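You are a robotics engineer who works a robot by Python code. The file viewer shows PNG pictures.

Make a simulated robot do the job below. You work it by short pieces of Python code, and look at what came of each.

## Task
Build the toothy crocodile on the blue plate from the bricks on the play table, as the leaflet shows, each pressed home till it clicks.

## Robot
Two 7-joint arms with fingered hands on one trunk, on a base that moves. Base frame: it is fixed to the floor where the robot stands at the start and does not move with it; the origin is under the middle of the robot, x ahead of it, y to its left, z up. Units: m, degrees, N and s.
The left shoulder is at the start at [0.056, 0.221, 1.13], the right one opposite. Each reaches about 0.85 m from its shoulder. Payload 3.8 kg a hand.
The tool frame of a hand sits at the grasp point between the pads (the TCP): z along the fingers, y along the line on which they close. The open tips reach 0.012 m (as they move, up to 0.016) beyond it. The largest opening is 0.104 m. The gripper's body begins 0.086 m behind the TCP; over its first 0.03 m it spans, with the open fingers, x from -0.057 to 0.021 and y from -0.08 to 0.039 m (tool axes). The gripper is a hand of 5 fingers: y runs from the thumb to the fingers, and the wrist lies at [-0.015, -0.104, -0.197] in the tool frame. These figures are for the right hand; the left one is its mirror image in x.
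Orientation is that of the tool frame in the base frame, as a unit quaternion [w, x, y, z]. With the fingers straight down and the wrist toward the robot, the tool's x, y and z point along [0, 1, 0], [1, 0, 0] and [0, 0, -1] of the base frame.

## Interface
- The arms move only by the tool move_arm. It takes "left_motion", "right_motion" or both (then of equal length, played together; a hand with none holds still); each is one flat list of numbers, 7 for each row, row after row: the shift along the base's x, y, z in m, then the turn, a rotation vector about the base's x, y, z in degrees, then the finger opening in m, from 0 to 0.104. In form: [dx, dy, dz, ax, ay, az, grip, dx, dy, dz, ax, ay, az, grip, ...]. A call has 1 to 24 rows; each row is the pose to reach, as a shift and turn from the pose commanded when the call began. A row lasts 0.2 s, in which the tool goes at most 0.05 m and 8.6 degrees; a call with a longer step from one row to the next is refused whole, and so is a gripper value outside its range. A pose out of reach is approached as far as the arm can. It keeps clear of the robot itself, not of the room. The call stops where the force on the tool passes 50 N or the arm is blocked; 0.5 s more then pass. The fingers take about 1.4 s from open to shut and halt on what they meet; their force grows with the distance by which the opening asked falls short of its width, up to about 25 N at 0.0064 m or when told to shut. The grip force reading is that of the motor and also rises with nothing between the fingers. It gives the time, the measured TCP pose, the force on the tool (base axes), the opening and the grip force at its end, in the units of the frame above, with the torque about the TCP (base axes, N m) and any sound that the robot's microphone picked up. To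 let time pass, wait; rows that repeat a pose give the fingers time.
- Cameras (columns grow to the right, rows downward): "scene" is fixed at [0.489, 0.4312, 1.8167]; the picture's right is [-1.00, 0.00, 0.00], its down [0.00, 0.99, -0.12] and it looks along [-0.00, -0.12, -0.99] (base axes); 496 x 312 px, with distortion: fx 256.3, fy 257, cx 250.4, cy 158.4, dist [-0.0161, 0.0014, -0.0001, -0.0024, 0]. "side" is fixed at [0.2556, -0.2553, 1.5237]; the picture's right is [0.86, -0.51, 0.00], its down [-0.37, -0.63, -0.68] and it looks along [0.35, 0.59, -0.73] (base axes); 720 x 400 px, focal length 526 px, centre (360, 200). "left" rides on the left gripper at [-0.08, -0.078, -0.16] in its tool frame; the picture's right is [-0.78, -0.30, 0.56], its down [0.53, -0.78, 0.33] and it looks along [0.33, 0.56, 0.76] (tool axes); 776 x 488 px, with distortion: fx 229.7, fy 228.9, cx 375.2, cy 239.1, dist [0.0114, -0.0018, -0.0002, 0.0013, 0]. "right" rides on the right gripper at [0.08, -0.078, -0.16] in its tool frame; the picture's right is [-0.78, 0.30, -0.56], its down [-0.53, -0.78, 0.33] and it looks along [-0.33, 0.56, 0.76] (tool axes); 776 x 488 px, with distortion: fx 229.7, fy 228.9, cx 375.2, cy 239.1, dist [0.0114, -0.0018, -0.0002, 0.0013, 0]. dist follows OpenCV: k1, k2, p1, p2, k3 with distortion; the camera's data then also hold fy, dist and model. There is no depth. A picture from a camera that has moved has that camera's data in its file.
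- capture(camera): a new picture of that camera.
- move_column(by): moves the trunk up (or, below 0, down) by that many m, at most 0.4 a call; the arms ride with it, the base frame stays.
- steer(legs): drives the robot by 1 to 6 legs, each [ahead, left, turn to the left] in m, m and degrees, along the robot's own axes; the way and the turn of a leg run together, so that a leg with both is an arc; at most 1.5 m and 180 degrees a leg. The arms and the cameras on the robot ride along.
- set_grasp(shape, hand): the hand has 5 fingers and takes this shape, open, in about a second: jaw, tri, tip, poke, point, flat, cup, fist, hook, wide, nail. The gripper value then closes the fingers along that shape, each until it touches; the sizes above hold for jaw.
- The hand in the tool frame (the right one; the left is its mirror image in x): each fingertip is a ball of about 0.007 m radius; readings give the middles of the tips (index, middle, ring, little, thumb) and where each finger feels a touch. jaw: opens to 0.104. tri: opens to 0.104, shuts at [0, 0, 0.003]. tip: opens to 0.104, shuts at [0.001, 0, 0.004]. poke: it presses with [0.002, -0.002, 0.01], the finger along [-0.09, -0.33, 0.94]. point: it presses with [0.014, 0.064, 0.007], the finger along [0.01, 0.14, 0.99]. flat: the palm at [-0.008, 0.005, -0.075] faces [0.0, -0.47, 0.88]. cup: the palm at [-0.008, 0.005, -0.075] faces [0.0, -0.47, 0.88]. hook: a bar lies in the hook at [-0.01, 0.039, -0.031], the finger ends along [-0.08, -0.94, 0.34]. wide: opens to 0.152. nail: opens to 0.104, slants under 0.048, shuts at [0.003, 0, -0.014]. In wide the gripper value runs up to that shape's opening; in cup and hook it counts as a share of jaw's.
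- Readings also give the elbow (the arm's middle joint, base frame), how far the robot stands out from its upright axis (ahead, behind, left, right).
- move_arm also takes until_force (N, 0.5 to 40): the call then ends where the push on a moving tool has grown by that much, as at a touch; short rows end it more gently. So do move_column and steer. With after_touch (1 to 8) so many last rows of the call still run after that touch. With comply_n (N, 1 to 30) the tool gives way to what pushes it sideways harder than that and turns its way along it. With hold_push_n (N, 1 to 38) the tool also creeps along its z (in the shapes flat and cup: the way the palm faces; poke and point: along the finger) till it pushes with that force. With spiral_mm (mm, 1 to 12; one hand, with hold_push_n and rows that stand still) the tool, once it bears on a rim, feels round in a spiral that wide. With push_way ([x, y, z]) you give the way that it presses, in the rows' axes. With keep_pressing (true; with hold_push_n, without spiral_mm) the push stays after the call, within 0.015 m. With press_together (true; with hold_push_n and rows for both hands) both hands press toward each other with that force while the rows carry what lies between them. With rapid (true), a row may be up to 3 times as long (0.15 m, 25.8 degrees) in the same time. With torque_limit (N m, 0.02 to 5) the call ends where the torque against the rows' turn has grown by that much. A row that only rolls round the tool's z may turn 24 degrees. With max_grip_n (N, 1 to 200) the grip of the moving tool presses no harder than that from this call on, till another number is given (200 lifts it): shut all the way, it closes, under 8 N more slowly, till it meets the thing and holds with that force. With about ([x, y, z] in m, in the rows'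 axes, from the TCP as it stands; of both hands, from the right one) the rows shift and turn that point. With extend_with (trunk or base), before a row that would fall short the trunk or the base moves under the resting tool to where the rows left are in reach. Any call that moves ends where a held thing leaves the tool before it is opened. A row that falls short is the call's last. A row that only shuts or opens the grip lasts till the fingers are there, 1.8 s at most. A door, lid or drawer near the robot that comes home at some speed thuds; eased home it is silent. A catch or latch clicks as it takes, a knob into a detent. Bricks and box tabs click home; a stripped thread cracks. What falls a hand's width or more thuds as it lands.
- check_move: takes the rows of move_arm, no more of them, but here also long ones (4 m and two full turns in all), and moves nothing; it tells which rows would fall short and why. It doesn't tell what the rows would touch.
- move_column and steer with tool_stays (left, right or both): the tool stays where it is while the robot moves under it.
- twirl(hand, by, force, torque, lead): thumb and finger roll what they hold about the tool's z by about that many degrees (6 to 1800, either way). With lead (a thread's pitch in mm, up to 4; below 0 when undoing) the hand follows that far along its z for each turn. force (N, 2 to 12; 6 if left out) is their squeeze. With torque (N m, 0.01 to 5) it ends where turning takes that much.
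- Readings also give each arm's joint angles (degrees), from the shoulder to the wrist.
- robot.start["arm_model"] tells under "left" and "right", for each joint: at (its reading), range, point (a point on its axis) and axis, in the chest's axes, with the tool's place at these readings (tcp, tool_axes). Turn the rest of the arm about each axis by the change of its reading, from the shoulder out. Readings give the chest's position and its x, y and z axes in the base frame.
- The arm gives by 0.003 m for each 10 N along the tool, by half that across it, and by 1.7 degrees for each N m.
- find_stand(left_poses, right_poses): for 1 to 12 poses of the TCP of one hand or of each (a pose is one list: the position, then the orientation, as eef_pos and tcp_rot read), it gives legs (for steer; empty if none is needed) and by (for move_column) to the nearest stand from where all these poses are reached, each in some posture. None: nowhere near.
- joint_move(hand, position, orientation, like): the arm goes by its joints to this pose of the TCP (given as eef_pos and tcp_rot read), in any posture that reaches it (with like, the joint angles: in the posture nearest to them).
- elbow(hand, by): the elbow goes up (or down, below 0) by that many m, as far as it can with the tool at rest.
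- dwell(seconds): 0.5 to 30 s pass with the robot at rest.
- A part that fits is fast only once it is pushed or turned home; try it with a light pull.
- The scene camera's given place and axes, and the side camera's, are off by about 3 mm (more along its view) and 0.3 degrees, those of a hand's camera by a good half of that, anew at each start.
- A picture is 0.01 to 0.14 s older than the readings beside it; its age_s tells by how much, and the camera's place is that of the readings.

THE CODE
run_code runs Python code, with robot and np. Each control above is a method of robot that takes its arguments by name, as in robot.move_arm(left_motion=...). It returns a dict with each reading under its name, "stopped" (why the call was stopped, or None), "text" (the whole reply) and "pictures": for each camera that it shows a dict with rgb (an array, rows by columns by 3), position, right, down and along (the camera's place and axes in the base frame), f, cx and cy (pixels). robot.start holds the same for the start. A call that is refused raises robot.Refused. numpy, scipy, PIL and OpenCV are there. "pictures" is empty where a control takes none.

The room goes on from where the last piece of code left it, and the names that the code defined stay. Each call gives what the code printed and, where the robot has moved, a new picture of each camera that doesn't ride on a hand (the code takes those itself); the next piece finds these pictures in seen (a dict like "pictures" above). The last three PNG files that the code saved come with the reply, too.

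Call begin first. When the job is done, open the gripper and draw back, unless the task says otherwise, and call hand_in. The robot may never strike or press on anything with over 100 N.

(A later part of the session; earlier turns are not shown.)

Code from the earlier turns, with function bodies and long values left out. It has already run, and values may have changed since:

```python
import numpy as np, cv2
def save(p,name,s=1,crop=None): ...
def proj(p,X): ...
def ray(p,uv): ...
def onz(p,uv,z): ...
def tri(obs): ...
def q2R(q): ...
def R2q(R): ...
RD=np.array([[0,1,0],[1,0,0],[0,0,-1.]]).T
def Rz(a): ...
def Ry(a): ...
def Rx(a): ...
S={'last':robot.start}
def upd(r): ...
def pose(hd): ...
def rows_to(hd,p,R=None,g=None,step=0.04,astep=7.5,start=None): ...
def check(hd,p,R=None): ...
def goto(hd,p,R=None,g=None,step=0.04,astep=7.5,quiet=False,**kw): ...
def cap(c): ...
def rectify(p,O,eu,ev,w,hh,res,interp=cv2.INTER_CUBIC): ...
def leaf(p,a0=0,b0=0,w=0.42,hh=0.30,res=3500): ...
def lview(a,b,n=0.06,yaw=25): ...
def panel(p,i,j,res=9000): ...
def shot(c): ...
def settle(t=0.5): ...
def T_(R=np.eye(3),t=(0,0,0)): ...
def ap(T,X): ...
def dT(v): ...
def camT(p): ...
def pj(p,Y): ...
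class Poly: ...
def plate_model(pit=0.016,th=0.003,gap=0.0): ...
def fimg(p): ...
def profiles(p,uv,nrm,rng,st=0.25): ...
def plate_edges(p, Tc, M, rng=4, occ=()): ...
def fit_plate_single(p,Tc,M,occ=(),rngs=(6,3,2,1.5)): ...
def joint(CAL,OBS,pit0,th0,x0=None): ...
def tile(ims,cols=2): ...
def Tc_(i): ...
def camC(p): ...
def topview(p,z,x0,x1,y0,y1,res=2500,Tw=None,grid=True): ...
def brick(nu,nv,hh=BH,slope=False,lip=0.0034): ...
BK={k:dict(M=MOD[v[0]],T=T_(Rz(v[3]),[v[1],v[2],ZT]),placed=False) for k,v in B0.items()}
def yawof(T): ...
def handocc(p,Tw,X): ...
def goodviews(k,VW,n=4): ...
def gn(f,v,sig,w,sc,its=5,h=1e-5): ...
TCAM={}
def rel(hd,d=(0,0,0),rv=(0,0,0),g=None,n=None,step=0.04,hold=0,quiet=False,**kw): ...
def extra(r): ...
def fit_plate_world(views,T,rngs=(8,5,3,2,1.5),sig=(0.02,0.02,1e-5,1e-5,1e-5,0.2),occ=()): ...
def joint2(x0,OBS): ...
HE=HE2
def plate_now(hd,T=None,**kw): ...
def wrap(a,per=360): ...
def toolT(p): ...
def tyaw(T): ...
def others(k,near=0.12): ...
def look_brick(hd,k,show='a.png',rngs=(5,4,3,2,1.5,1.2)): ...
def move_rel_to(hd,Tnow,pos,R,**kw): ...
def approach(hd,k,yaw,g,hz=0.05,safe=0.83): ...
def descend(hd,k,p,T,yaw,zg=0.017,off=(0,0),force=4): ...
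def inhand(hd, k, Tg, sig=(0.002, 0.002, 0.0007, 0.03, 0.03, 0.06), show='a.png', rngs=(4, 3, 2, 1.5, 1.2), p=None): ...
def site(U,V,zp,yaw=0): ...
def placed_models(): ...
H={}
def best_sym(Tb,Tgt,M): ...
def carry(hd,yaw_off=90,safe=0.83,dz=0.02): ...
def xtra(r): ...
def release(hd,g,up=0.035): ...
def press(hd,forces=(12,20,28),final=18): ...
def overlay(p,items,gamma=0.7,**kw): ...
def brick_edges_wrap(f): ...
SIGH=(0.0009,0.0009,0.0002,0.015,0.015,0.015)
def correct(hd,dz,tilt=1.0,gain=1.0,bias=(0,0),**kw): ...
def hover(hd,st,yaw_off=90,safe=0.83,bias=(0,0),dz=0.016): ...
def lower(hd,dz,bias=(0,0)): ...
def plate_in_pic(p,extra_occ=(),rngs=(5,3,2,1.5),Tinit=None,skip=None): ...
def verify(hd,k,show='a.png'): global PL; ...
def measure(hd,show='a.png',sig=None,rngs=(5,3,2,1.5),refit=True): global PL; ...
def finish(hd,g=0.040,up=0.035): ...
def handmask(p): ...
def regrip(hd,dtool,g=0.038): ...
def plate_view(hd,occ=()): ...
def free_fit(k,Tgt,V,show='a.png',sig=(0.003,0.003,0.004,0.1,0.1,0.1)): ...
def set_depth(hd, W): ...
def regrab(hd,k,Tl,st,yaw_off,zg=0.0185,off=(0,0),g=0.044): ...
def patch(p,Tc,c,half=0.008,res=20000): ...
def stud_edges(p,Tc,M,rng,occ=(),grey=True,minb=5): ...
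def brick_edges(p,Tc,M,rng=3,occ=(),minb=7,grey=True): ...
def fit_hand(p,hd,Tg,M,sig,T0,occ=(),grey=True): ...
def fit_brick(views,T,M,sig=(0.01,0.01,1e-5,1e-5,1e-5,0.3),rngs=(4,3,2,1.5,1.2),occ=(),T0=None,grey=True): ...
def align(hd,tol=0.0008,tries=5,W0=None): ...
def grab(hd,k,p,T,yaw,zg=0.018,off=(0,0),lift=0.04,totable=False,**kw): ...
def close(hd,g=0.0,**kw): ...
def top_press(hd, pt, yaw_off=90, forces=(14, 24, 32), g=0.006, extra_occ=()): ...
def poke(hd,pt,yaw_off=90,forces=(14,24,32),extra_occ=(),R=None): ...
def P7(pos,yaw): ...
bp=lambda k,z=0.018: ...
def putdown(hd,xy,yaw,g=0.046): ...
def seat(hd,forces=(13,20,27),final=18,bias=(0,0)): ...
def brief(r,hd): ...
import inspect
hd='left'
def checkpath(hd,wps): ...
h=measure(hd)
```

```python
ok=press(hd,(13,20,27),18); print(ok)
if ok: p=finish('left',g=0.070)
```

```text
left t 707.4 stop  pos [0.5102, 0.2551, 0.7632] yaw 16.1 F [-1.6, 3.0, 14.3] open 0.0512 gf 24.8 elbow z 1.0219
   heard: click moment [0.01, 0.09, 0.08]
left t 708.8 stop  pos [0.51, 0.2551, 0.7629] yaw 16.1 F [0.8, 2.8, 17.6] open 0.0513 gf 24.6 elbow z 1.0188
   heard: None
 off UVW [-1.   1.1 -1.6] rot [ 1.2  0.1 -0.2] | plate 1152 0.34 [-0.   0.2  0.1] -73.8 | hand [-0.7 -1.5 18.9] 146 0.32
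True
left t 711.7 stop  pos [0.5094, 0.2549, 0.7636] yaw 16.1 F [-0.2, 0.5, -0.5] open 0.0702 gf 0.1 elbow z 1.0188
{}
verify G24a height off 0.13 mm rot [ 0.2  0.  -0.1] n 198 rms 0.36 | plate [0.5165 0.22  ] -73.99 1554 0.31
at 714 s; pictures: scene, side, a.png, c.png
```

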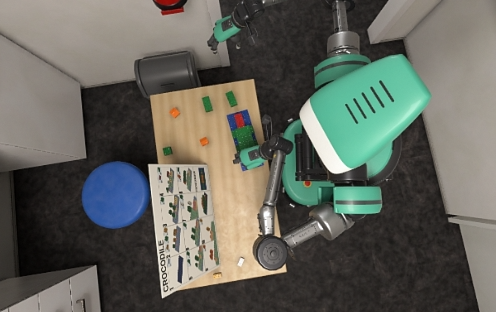

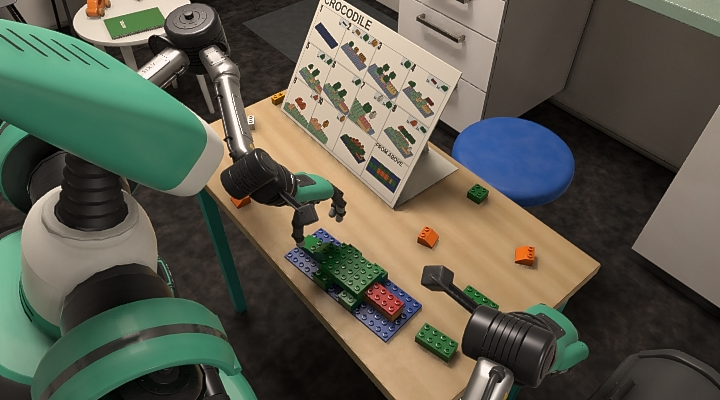

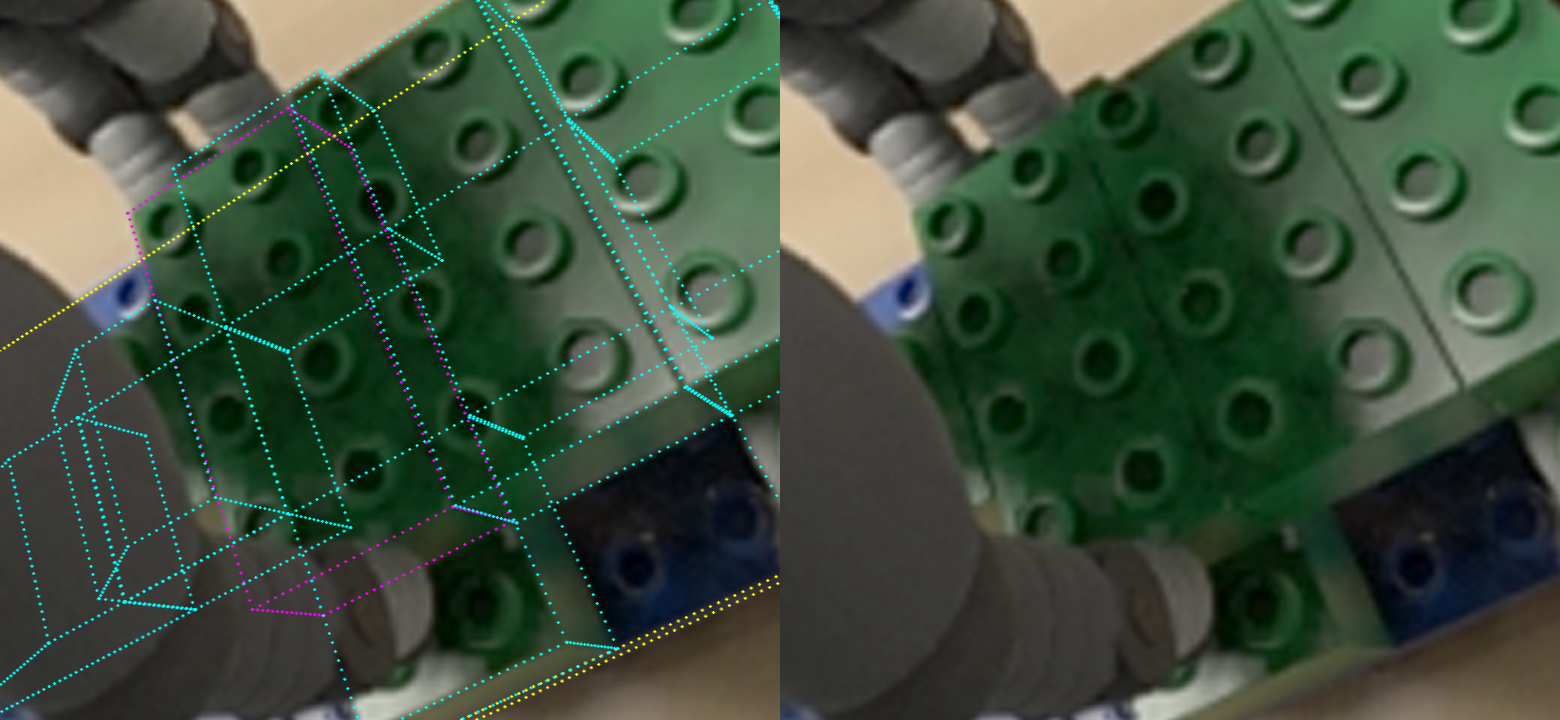

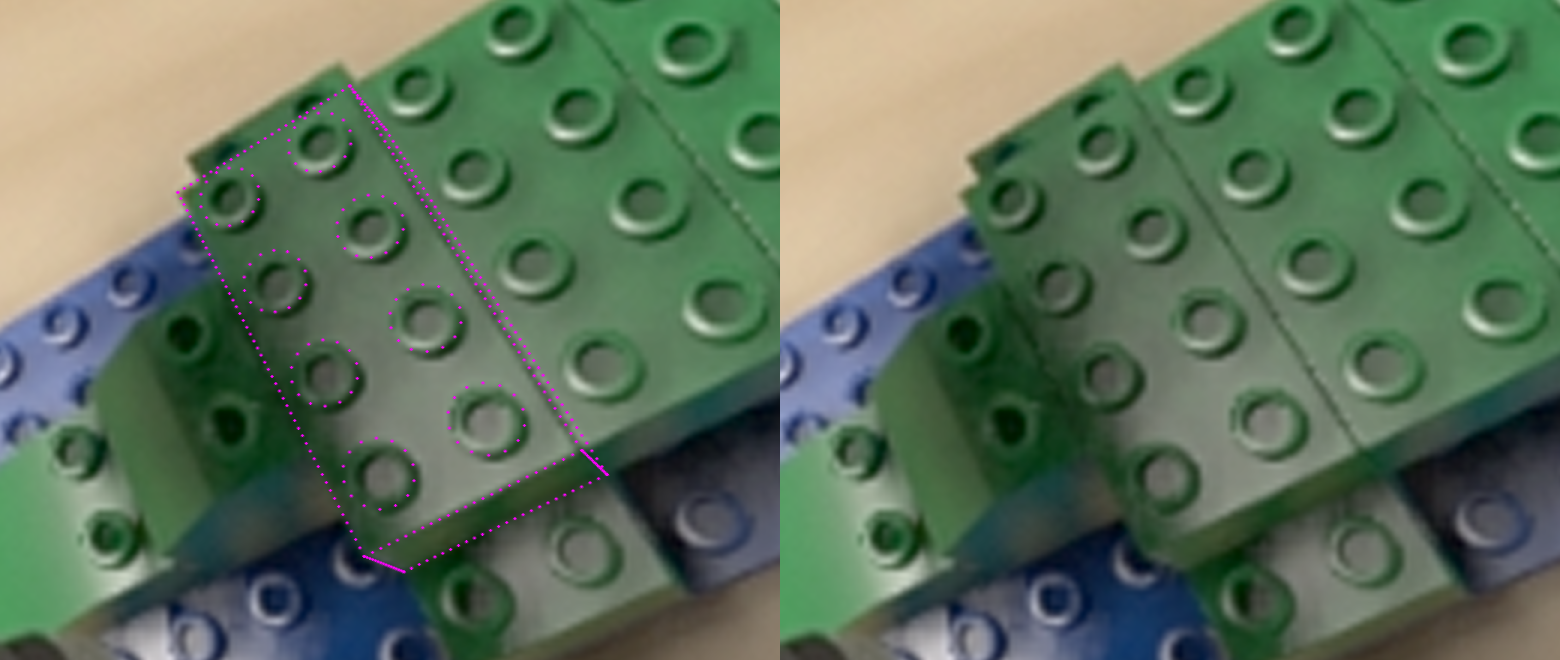

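```python
print(pose('left')[0],S['last']['left_joint angles'])
print(checkpath('left',[((0.50,0.30,0.85),16),((0.51,0.30,0.85),-40),((0.50,0.55,0.85),-50),((0.533,0.726,0.83),-22.3),((0.533,0.726,0.738),-22.3)]))
print(BK['W12']['M'].keys() if hasattr(BK['W12']['M'],'keys') else type(BK['W12']['M']))
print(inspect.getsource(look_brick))
```

```text
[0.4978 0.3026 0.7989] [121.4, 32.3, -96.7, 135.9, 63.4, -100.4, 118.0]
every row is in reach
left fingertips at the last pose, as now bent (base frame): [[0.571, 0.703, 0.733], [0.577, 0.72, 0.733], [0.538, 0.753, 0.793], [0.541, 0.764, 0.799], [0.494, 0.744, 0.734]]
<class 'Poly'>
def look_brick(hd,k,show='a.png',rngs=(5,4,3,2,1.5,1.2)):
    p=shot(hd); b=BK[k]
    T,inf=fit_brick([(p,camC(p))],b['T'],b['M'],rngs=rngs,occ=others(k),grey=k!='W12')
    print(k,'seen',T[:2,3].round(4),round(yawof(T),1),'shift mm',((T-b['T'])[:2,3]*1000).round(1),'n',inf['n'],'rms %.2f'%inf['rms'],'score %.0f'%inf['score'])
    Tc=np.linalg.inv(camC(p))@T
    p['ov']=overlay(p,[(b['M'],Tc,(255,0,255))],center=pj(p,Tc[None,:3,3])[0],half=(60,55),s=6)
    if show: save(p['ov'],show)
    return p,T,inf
at 714 s; pictures: scene, side
```

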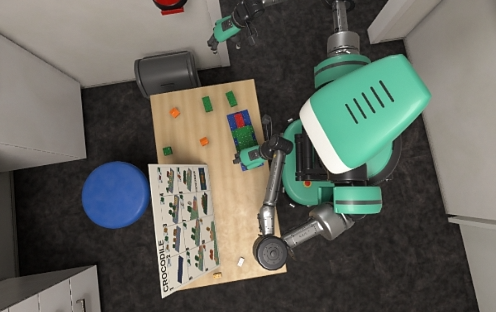

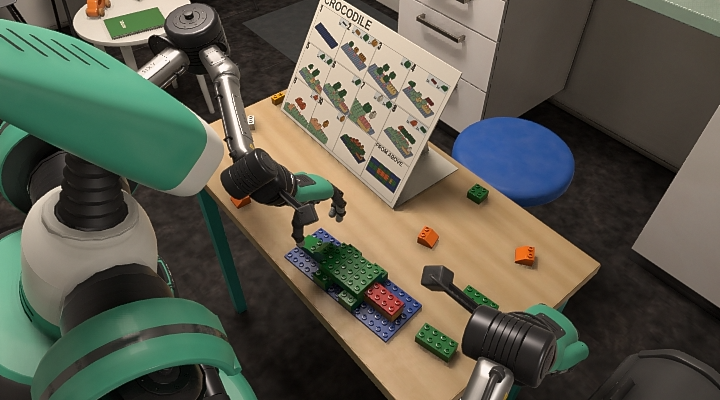

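```python
goto('left',(0.50,0.30,0.85),Rz(16)@RD,quiet=True); goto('left',(0.51,0.30,0.85),Rz(-40)@RD,quiet=True); goto('left',(0.50,0.55,0.85),Rz(-50)@RD,quiet=True)
res=approach('left','W12',-22.3,0.036)
if res: 
    p,T,inf=res; print(T[:3,3],yawof(T),inf['n'],inf['rms']); print(S['last'].get('left_elbow'),S['last']['left_joint angles']); save(p,'b.png',2)
```

```text
left t 722.1 stop  pos [0.5321, 0.7263, 0.7725] yaw -22.7 F [0.3, 0.0, 0.3] open 0.0355 gf 0.1 elbow z 0.9784
W12 seen [0.532  0.7246] 66.4 shift mm [-0.8 -1.9] n 173 rms 0.25 score 98
[0.53199671 0.72456346 0.72080028] 66.37536633316164 173 0.24761383198402762
[0.1136, 0.771, 0.9784] [115.4, 108.5, -97.1, 111.7, 101.9, -54.1, -24.3]
at 723 s; pictures: scene, side, a.png, b.png
```

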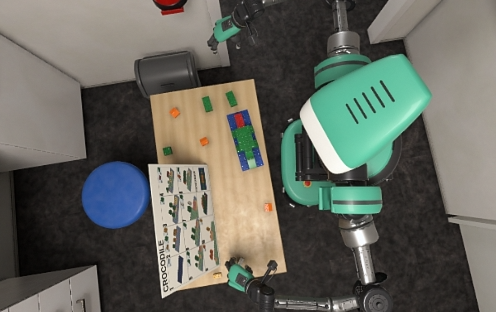

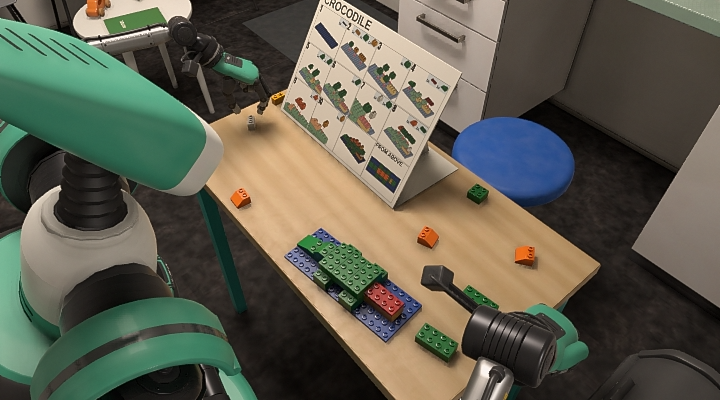

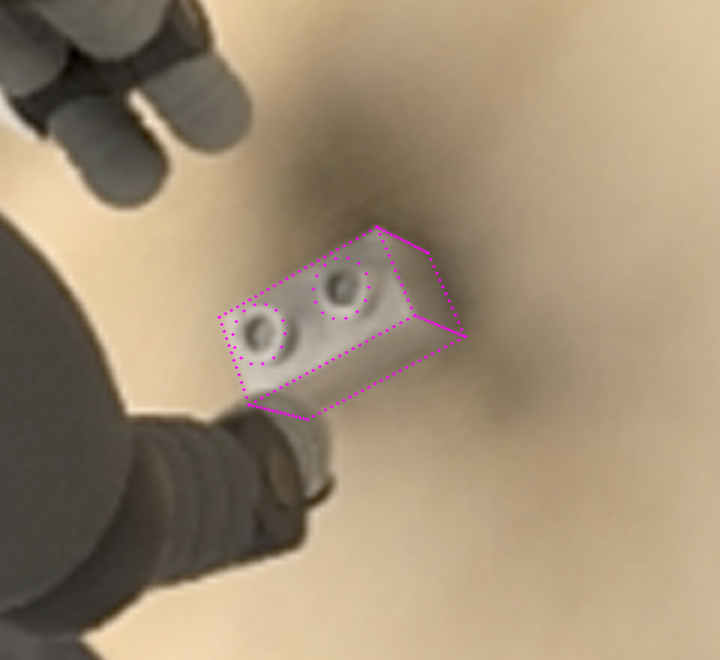

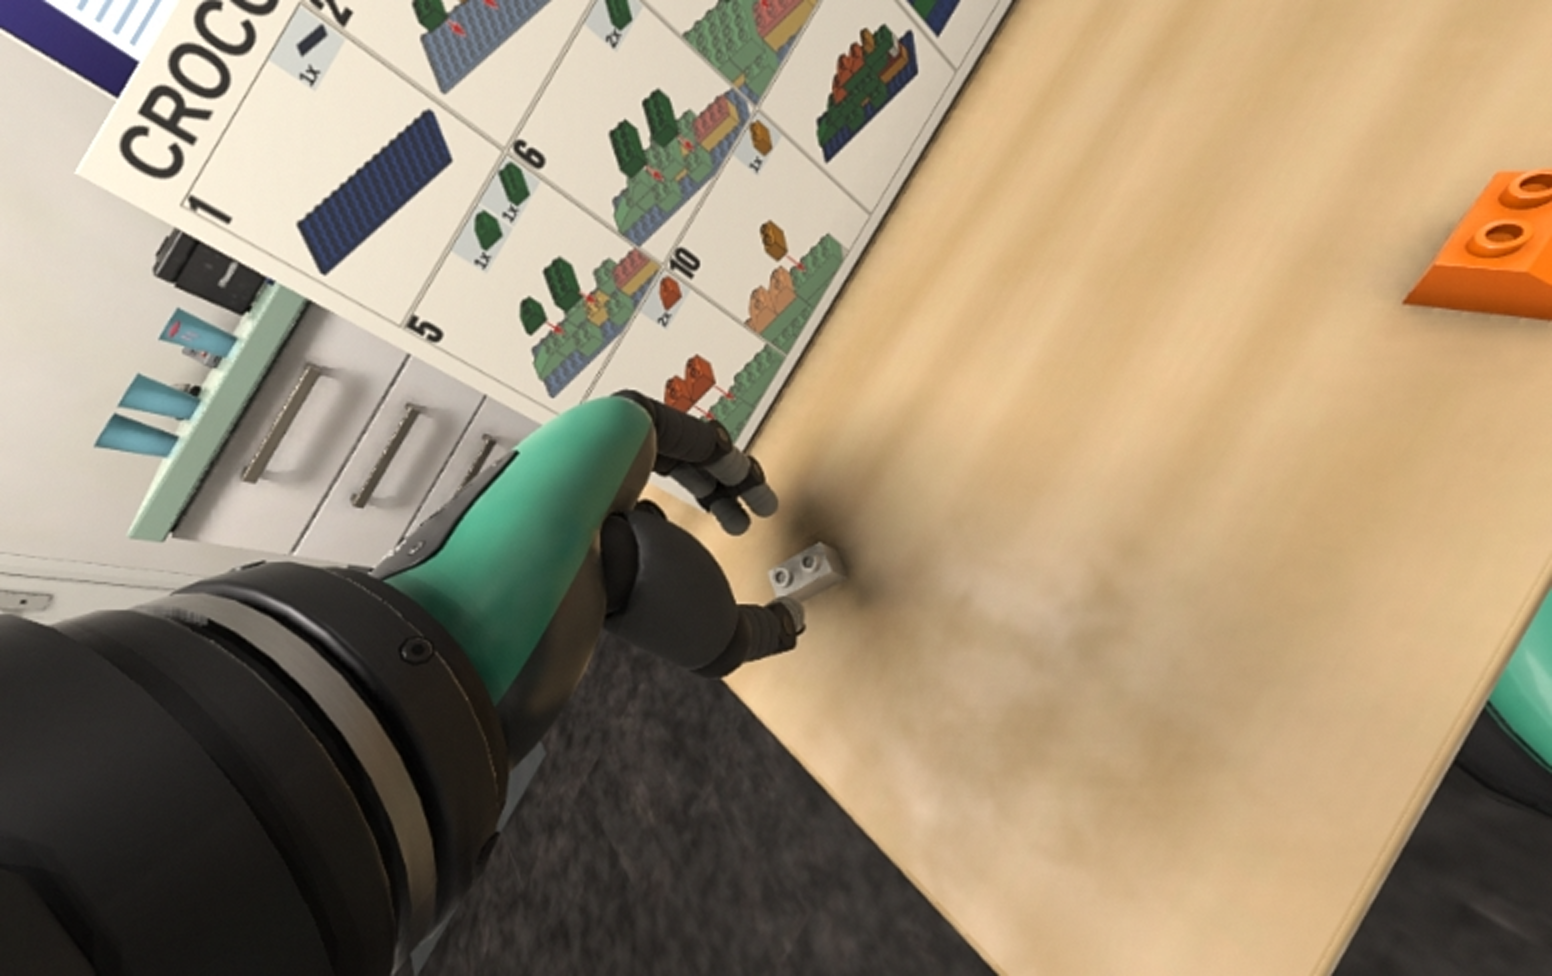

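```python
h=grab('left','W12',p,T,-23.6,zg=0.0175,off=(0,0))
print(h['Tg'][:3,3] if h else None)
```

```text
left t 724.6 stop  pos [0.534, 0.7261, 0.7381] yaw -23.3 F [-0.2, 0.0, 0.0] open 0.0355 gf 0.0 elbow z 0.9753
W12 seen [0.5318 0.7237] 64.5 shift mm [-0.2 -0.9] n 153 rms 0.44 score 63
   grip error [ 0.3 -0.9 -0.2]
left t 727.4 stop  pos [0.5341, 0.7261, 0.7381] yaw -23.3 F [-0.5, -0.8, 0.3] open 0.0085 gf 24.7 elbow z 0.9722
tips [[-0.0109, 0.0107, 0.0035], [0.0103, 0.0105, 0.0035], [-0.0003, -0.0141, 0.0031]] touch [[-0.0099, 0.007, 0.0029], [0.0096, 0.0062, 0.0039], None, None, [0.0003, -0.0087, 0.0033]]
left t 728.8 stop  pos [0.5315, 0.7249, 0.7778] yaw -23.3 F [0.3, -0.2, -0.2] open 0.0085 gf 25.4 elbow z 0.98
in hand [ 1.3 -1.1 17.3] tilt [ 0.7 -0.2] yaw 96.7 n 141 rms 0.29 sd [0.31 0.37 0.2 ] [1.  0.8 0.8]
[ 0.0013484  -0.00106517  0.01726987]
at 729 s; pictures: scene, side, b.png
```

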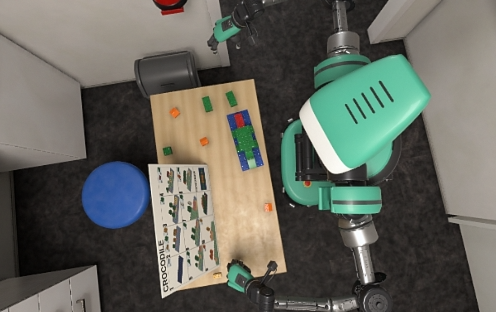

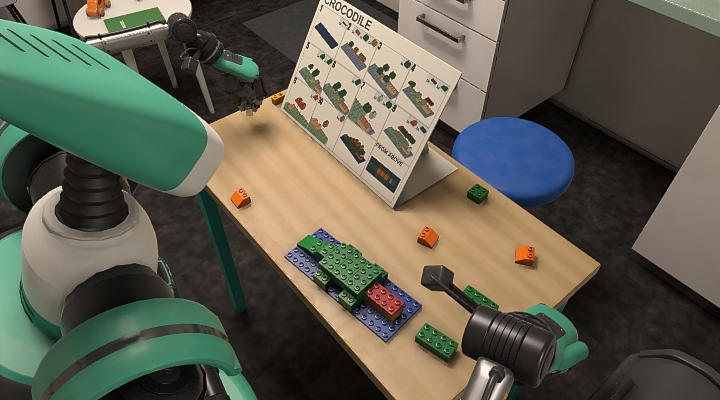

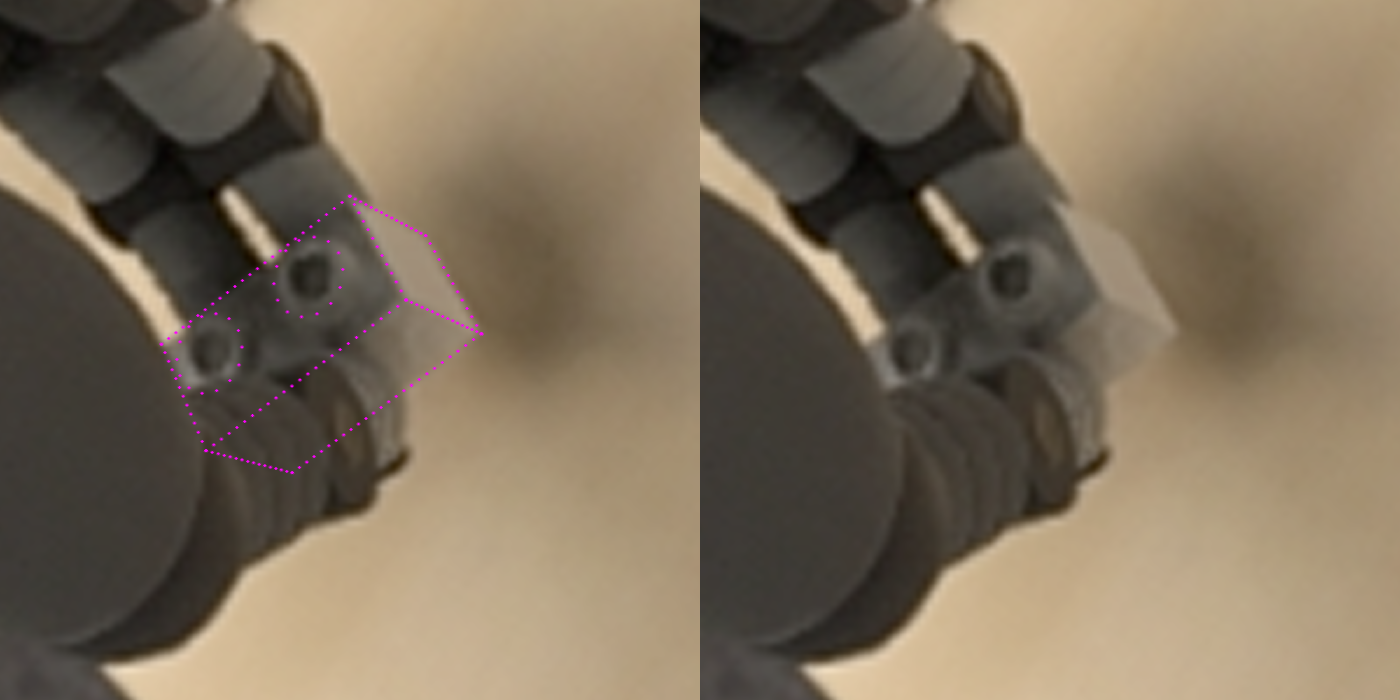

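```python
print(SIGH)
print(checkpath('left',[((0.53,0.72,0.84),-23),((0.50,0.55,0.84),-55),((0.545,0.12,0.84),-74),((0.545,0.12,0.768),-74)]))
goto('left',(0.53,0.72,0.84),quiet=True); goto('left',(0.50,0.55,0.84),Rz(-55)@RD,quiet=True); goto('left',(0.53,0.20,0.85),Rz(-74)@RD); settle()
p=shot('left'); Ci=np.linalg.inv(TCAM['left']@HE['left']); Tg=H['left']['Tg']; M=BK['W12']['M']
c=pj(p,(Ci@Tg)[None,:3,3])[0]
im=np.hstack([overlay(p,[(M,Ci@Tg,(255,0,255))],center=c+[-8,-4],half=(35,30),s=11),overlay(p,[],center=c+[-8,-4],half=(35,30),s=11)]); save(im,'a.png')
```

```text
(0.0009, 0.0009, 0.0002, 0.015, 0.015, 0.015)
every row is in reach
left fingertips at the last pose, as now bent (base frame): [[0.544, 0.106, 0.764], [0.559, 0.112, 0.764], [0.57, 0.13, 0.834], [0.581, 0.134, 0.839], [0.543, 0.131, 0.765]]
left t 733.9 stop  pos [0.5244, 0.2018, 0.8463] yaw -74.0 F [0.0, 0.8, 0.1] open 0.009 gf 25.6 elbow z 1.04
at 734 s; pictures: scene, side, a.png
```

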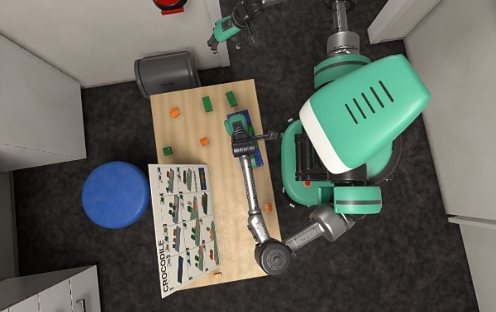

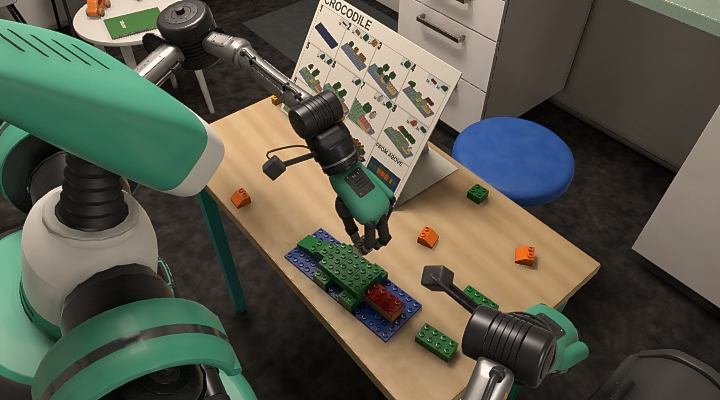

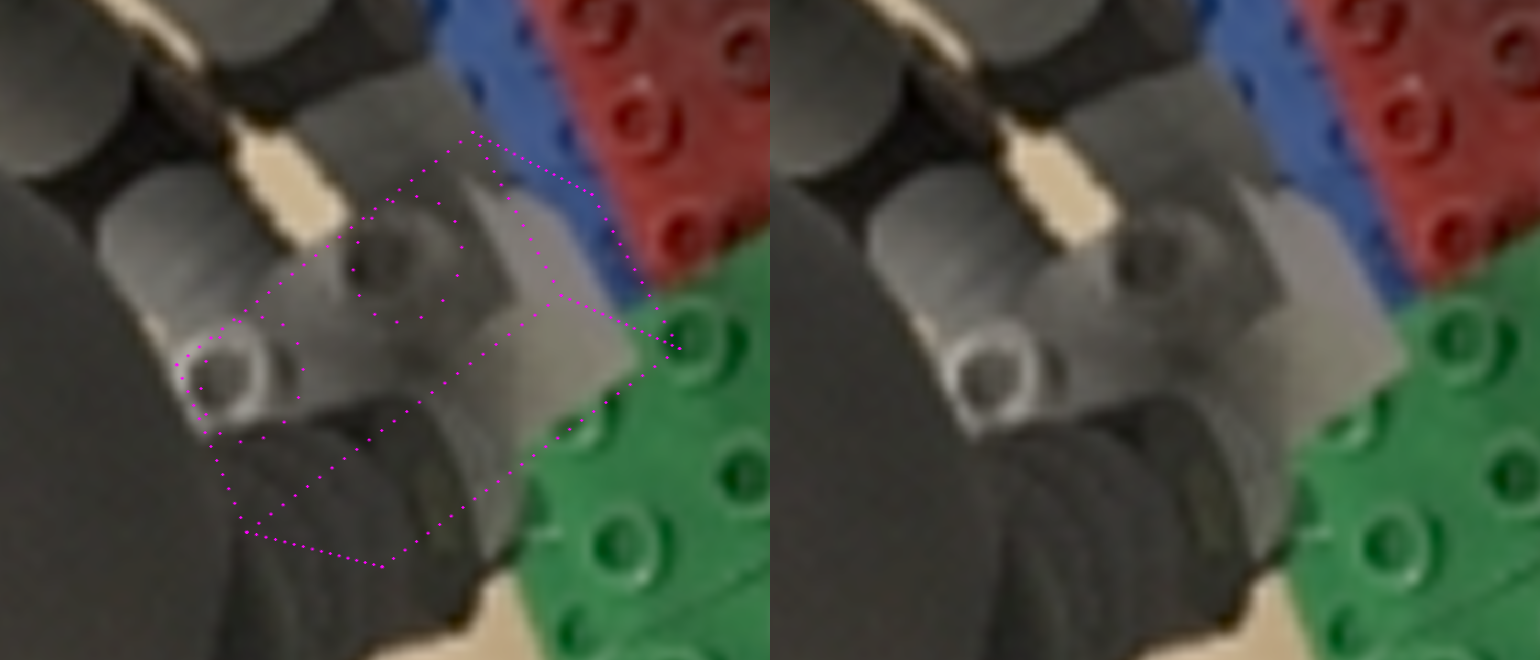

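```python
r=settle(); print(r['left_eef_pos'],r['left_fingertips'],r.get('left_touch'),r['left_opening'],r['left_grasp_force'])
Tg0=T_(RD.T@Rz(90),[0.003,-0.0015,0.0173])
p,Tg,inf=inhand('left','W12',Tg0,sig=(0.003,0.003,0.0002,0.05,0.05,0.1),show=None)
c=pj(p,(Ci@Tg)[None,:3,3])[0]
im=np.hstack([overlay(p,[(M,Ci@Tg,(255,0,255))],center=c+[-8,-4],half=(35,30),s=11),overlay(p,[],center=c+[-8,-4],half=(35,30),s=11)]); save(im,'a.png')
```

```text
[0.5245, 0.2018, 0.8464] [[-0.006, 0.0096, 0.0028], [0.0113, 0.009, 0.0041], [0.0249, -0.0039, -0.066], [0.0365, -0.0045, -0.0708], [0.0029, -0.0121, 0.0019]] [[-0.0059, 0.0082, 0.0034], [0.0108, 0.0072, 0.004], None, None, [0.0025, -0.0078, 0.0022]] 0.0089 25.1
in hand [ 4.4 -0.5 17.3] tilt [ 2.9 -1.2] yaw 95.3 n 121 rms 0.28 sd [0.32 0.4  0.2 ] [1.1 0.9 1.1]
at 735 s; pictures: scene, side, a.png
```

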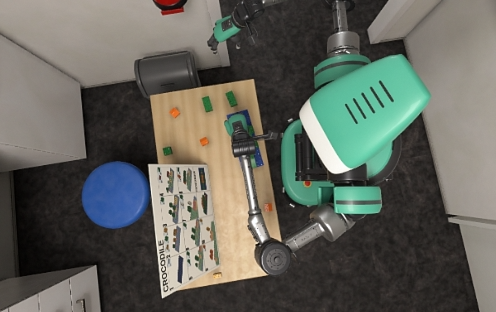

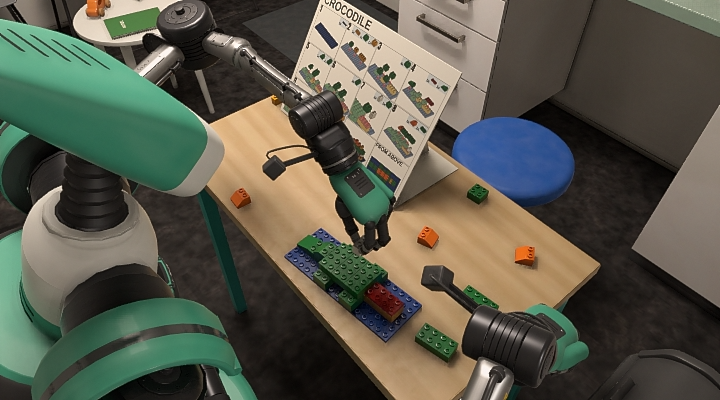

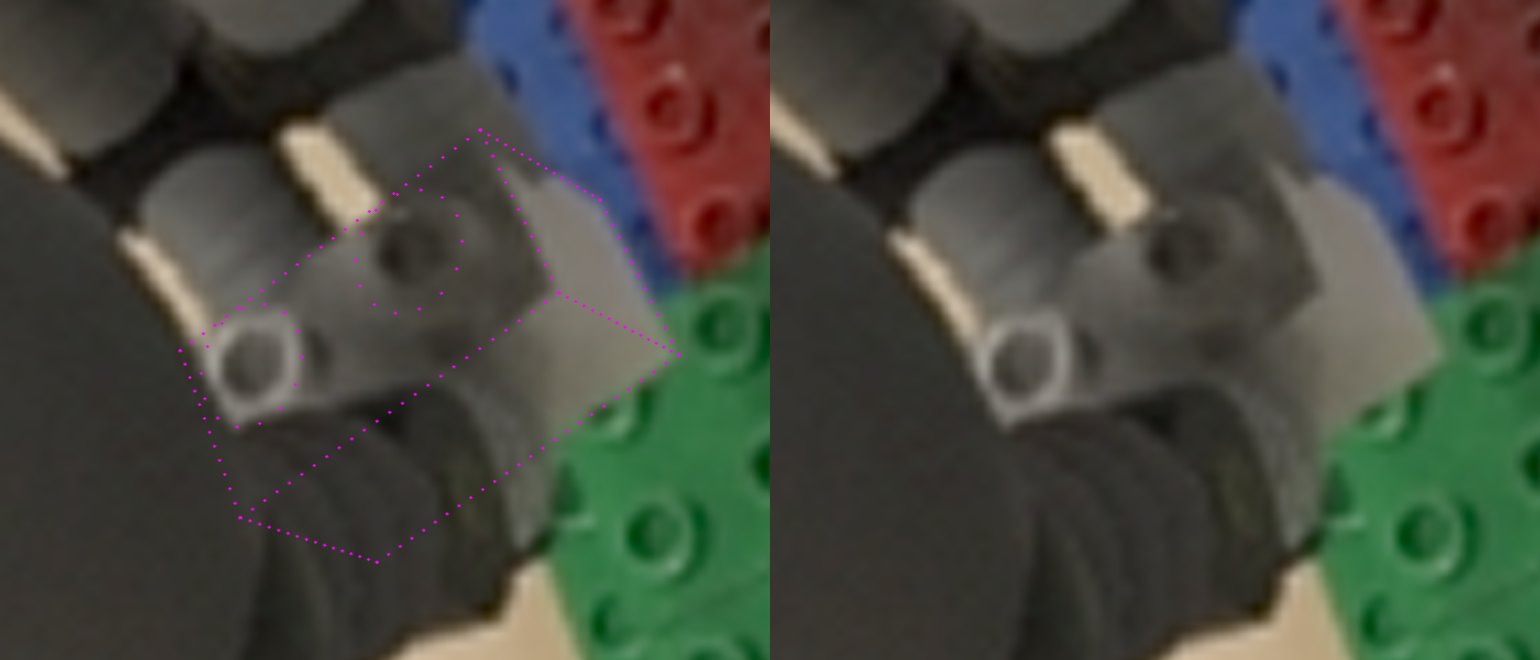

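```python
r=rel('left',(0,0,0),n=1,hold=3,max_grip_n=15); print(r['left_fingertips'],r.get('left_touch'))
p,Tg,inf=inhand('left','W12',Tg,sig=(0.002,0.002,0.0002,0.03,0.03,0.06),show='b.png')
H['left']['Tg']=Tg; H['left']['Tg0']=Tg.copy()
h=hover('left',site(6.5,0,4,90),yaw_off=0,bias=(0,0),dz=0.014,safe=0.84)
print(S['last']['left_fingertips'])
```

```text
left t 736.2 stop  pos [0.5245, 0.2018, 0.8464] yaw -74.0 F [0.6, -0.6, 0.2] open 0.0084 gf 15.6 elbow z 1.04
[[-0.0077, 0.0084, 0.0031], [0.0078, 0.0103, 0.0038], [0.0249, -0.0039, -0.066], [0.0365, -0.0045, -0.0708], [0.0019, -0.0127, 0.0016]] [[-0.0085, 0.008, 0.0034], [0.0076, 0.0076, 0.0056], None, None, [0.001, -0.0083, 0.0029]]
in hand [ 3.6 -0.4 17.3] tilt [ 3.7 -0.8] yaw 90.6 n 118 rms 0.40 sd [0.3  0.41 0.2 ] [1.1 0.8 1.2]
left t 738.3 stop  pos [0.5445, 0.1195, 0.8059] yaw -74.6 F [-0.2, -0.2, -0.4] open 0.0089 gf 14.7 elbow z 1.0278
 off UVW [ 2.   0.7 36.1] rot [1.2 3.4 0.9] | plate 1375 0.27 [ 0.1 -0.1 -0.2] -73.9 | hand [ 2.1 -0.6 17.4] 136 0.72
 off UVW [ 1.  -0.9 14.8] rot [ 0.3  1.  -0.1] | plate 1176 0.30 [-0.7  0.1  0.1] -74.1 | hand [ 2.  -0.6 17.4] 129 0.68
[[-0.0076, 0.0099, 0.0037], [0.0089, 0.0091, 0.0037], [0.0249, -0.0039, -0.066], [0.0365, -0.0045, -0.0708], [-0.0008, -0.0131, 0.003]]
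at 740 s; pictures: scene, side, b.png, a.png
```

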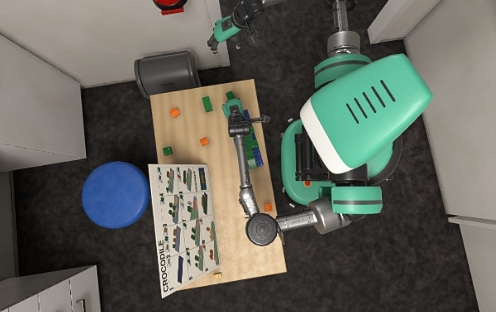

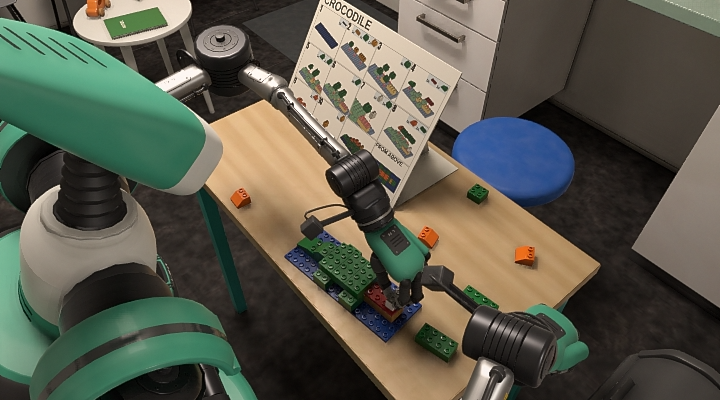

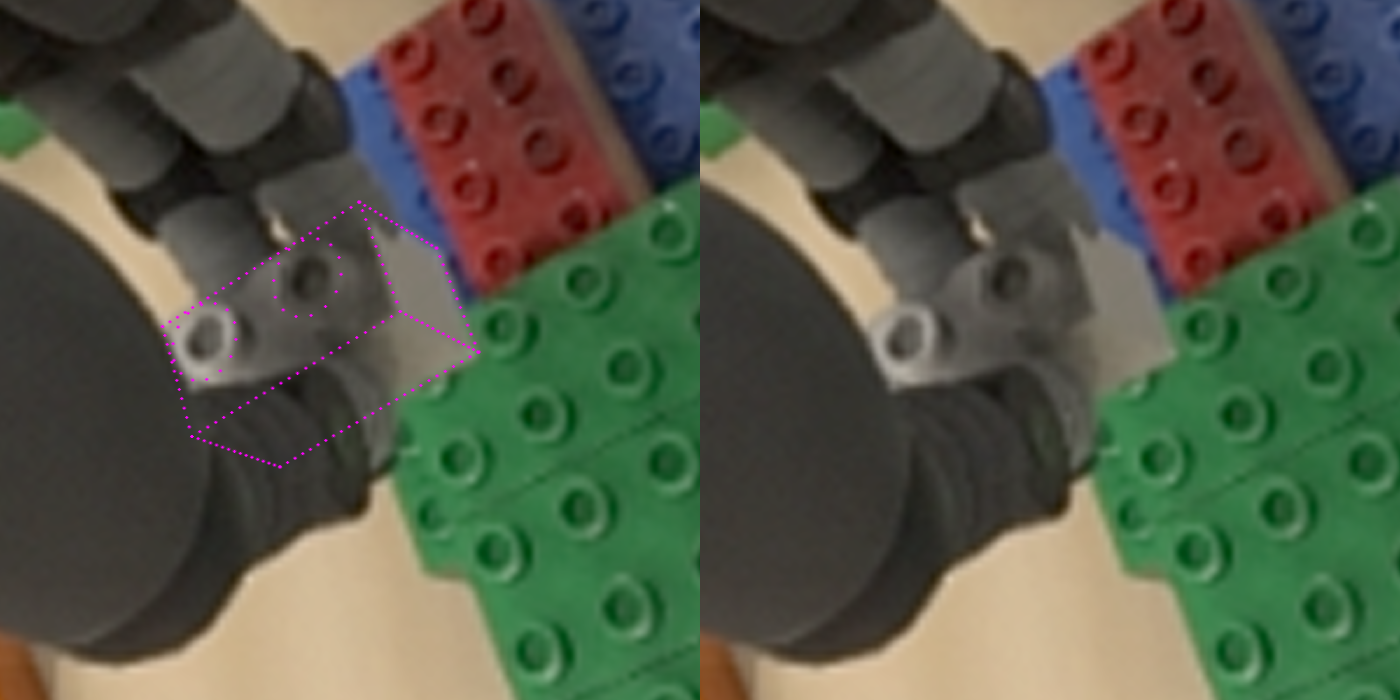

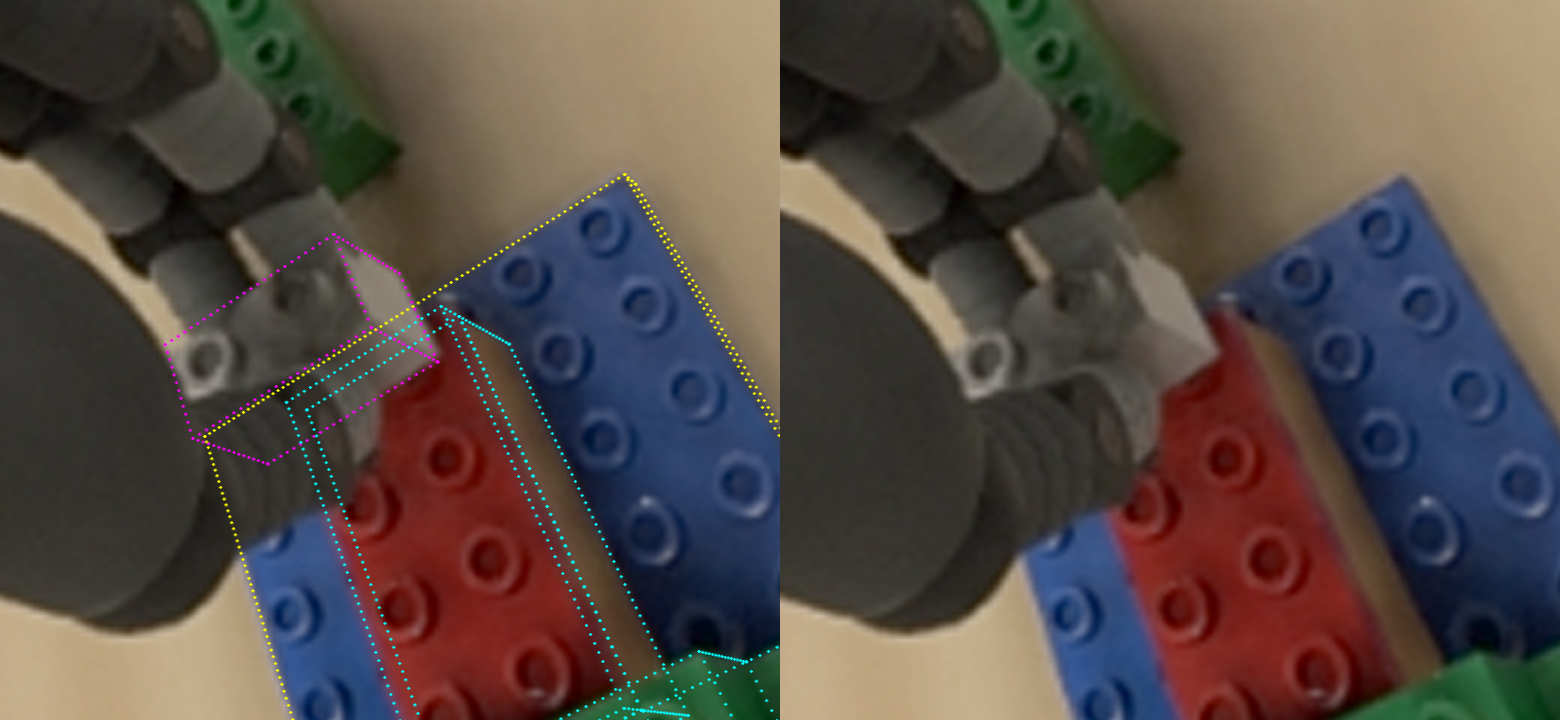

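```python
SIGL=(0.003,0.003,0.0002,0.04,0.04,0.1)
def meas2(hd,show='a.png'):
    h=H[hd]
    h['Tg0']=T_(h['TgN'][:3,:3],h['Tg'][:3,3])
    p=shot(hd); Tg,inf=fit_brick([(p,TCAM[hd]@HE[hd])],h['Tg'],BK[h['k']]['M'],sig=SIGL,rngs=(4,3,2,1.5,1.2),grey=h['k']!='W12',T0=h['Tg0'])
    h['Tg']=Tg
    h=measure(hd,show=None,sig=SIGL); p=h['p']; Ci=np.linalg.inv(camC(p)); c=pj(p,(Ci@h['Tb'])[None,:3,3])[0]
    items=[(BK[h['k']]['M'],Ci@h['Tb'],(255,0,255)),(BK[h['k']]['M'],Ci@h['Tp']@h['Tgt'],(0,255,0))]
    if show: save(np.hstack([overlay(p,items,center=c,half=(35,30),s=11),overlay(p,[],center=c,half=(35,30),s=11)]),show)
    print('    tips',np.array(p['tips'])[[0,1,4]].round(4).tolist())
    return h
H['left']['TgN']=T_(RD.T@Rz(90))
h=meas2('left','b.png'); r=upd(robot.dwell(seconds=2)); h=meas2('left')
```

```text
off UVW [ 0.8 -1.2 14.8] rot [-0.3  0.7  3.6] | plate 1201 0.30 [0.  0.  0.1] -74.1 | hand [ 1.8 -0.8 17.4] 129 0.30
    tips [[-0.0076, 0.0099, 0.0037], [0.0089, 0.0091, 0.0037], [-0.0008, -0.0131, 0.003]]
 off UVW [ 1.1 -0.5 15.1] rot [-0.   1.1  3. ] | plate 1213 0.31 [0.  0.  0.1] -74.1 | hand [ 2.1 -0.6 17.4] 128 0.30
    tips [[-0.0076, 0.0099, 0.0037], [0.0089, 0.0091, 0.0037], [0.0, -0.0135, 0.0025]]
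at 742 s; pictures: scene, side, b.png, a.png
```

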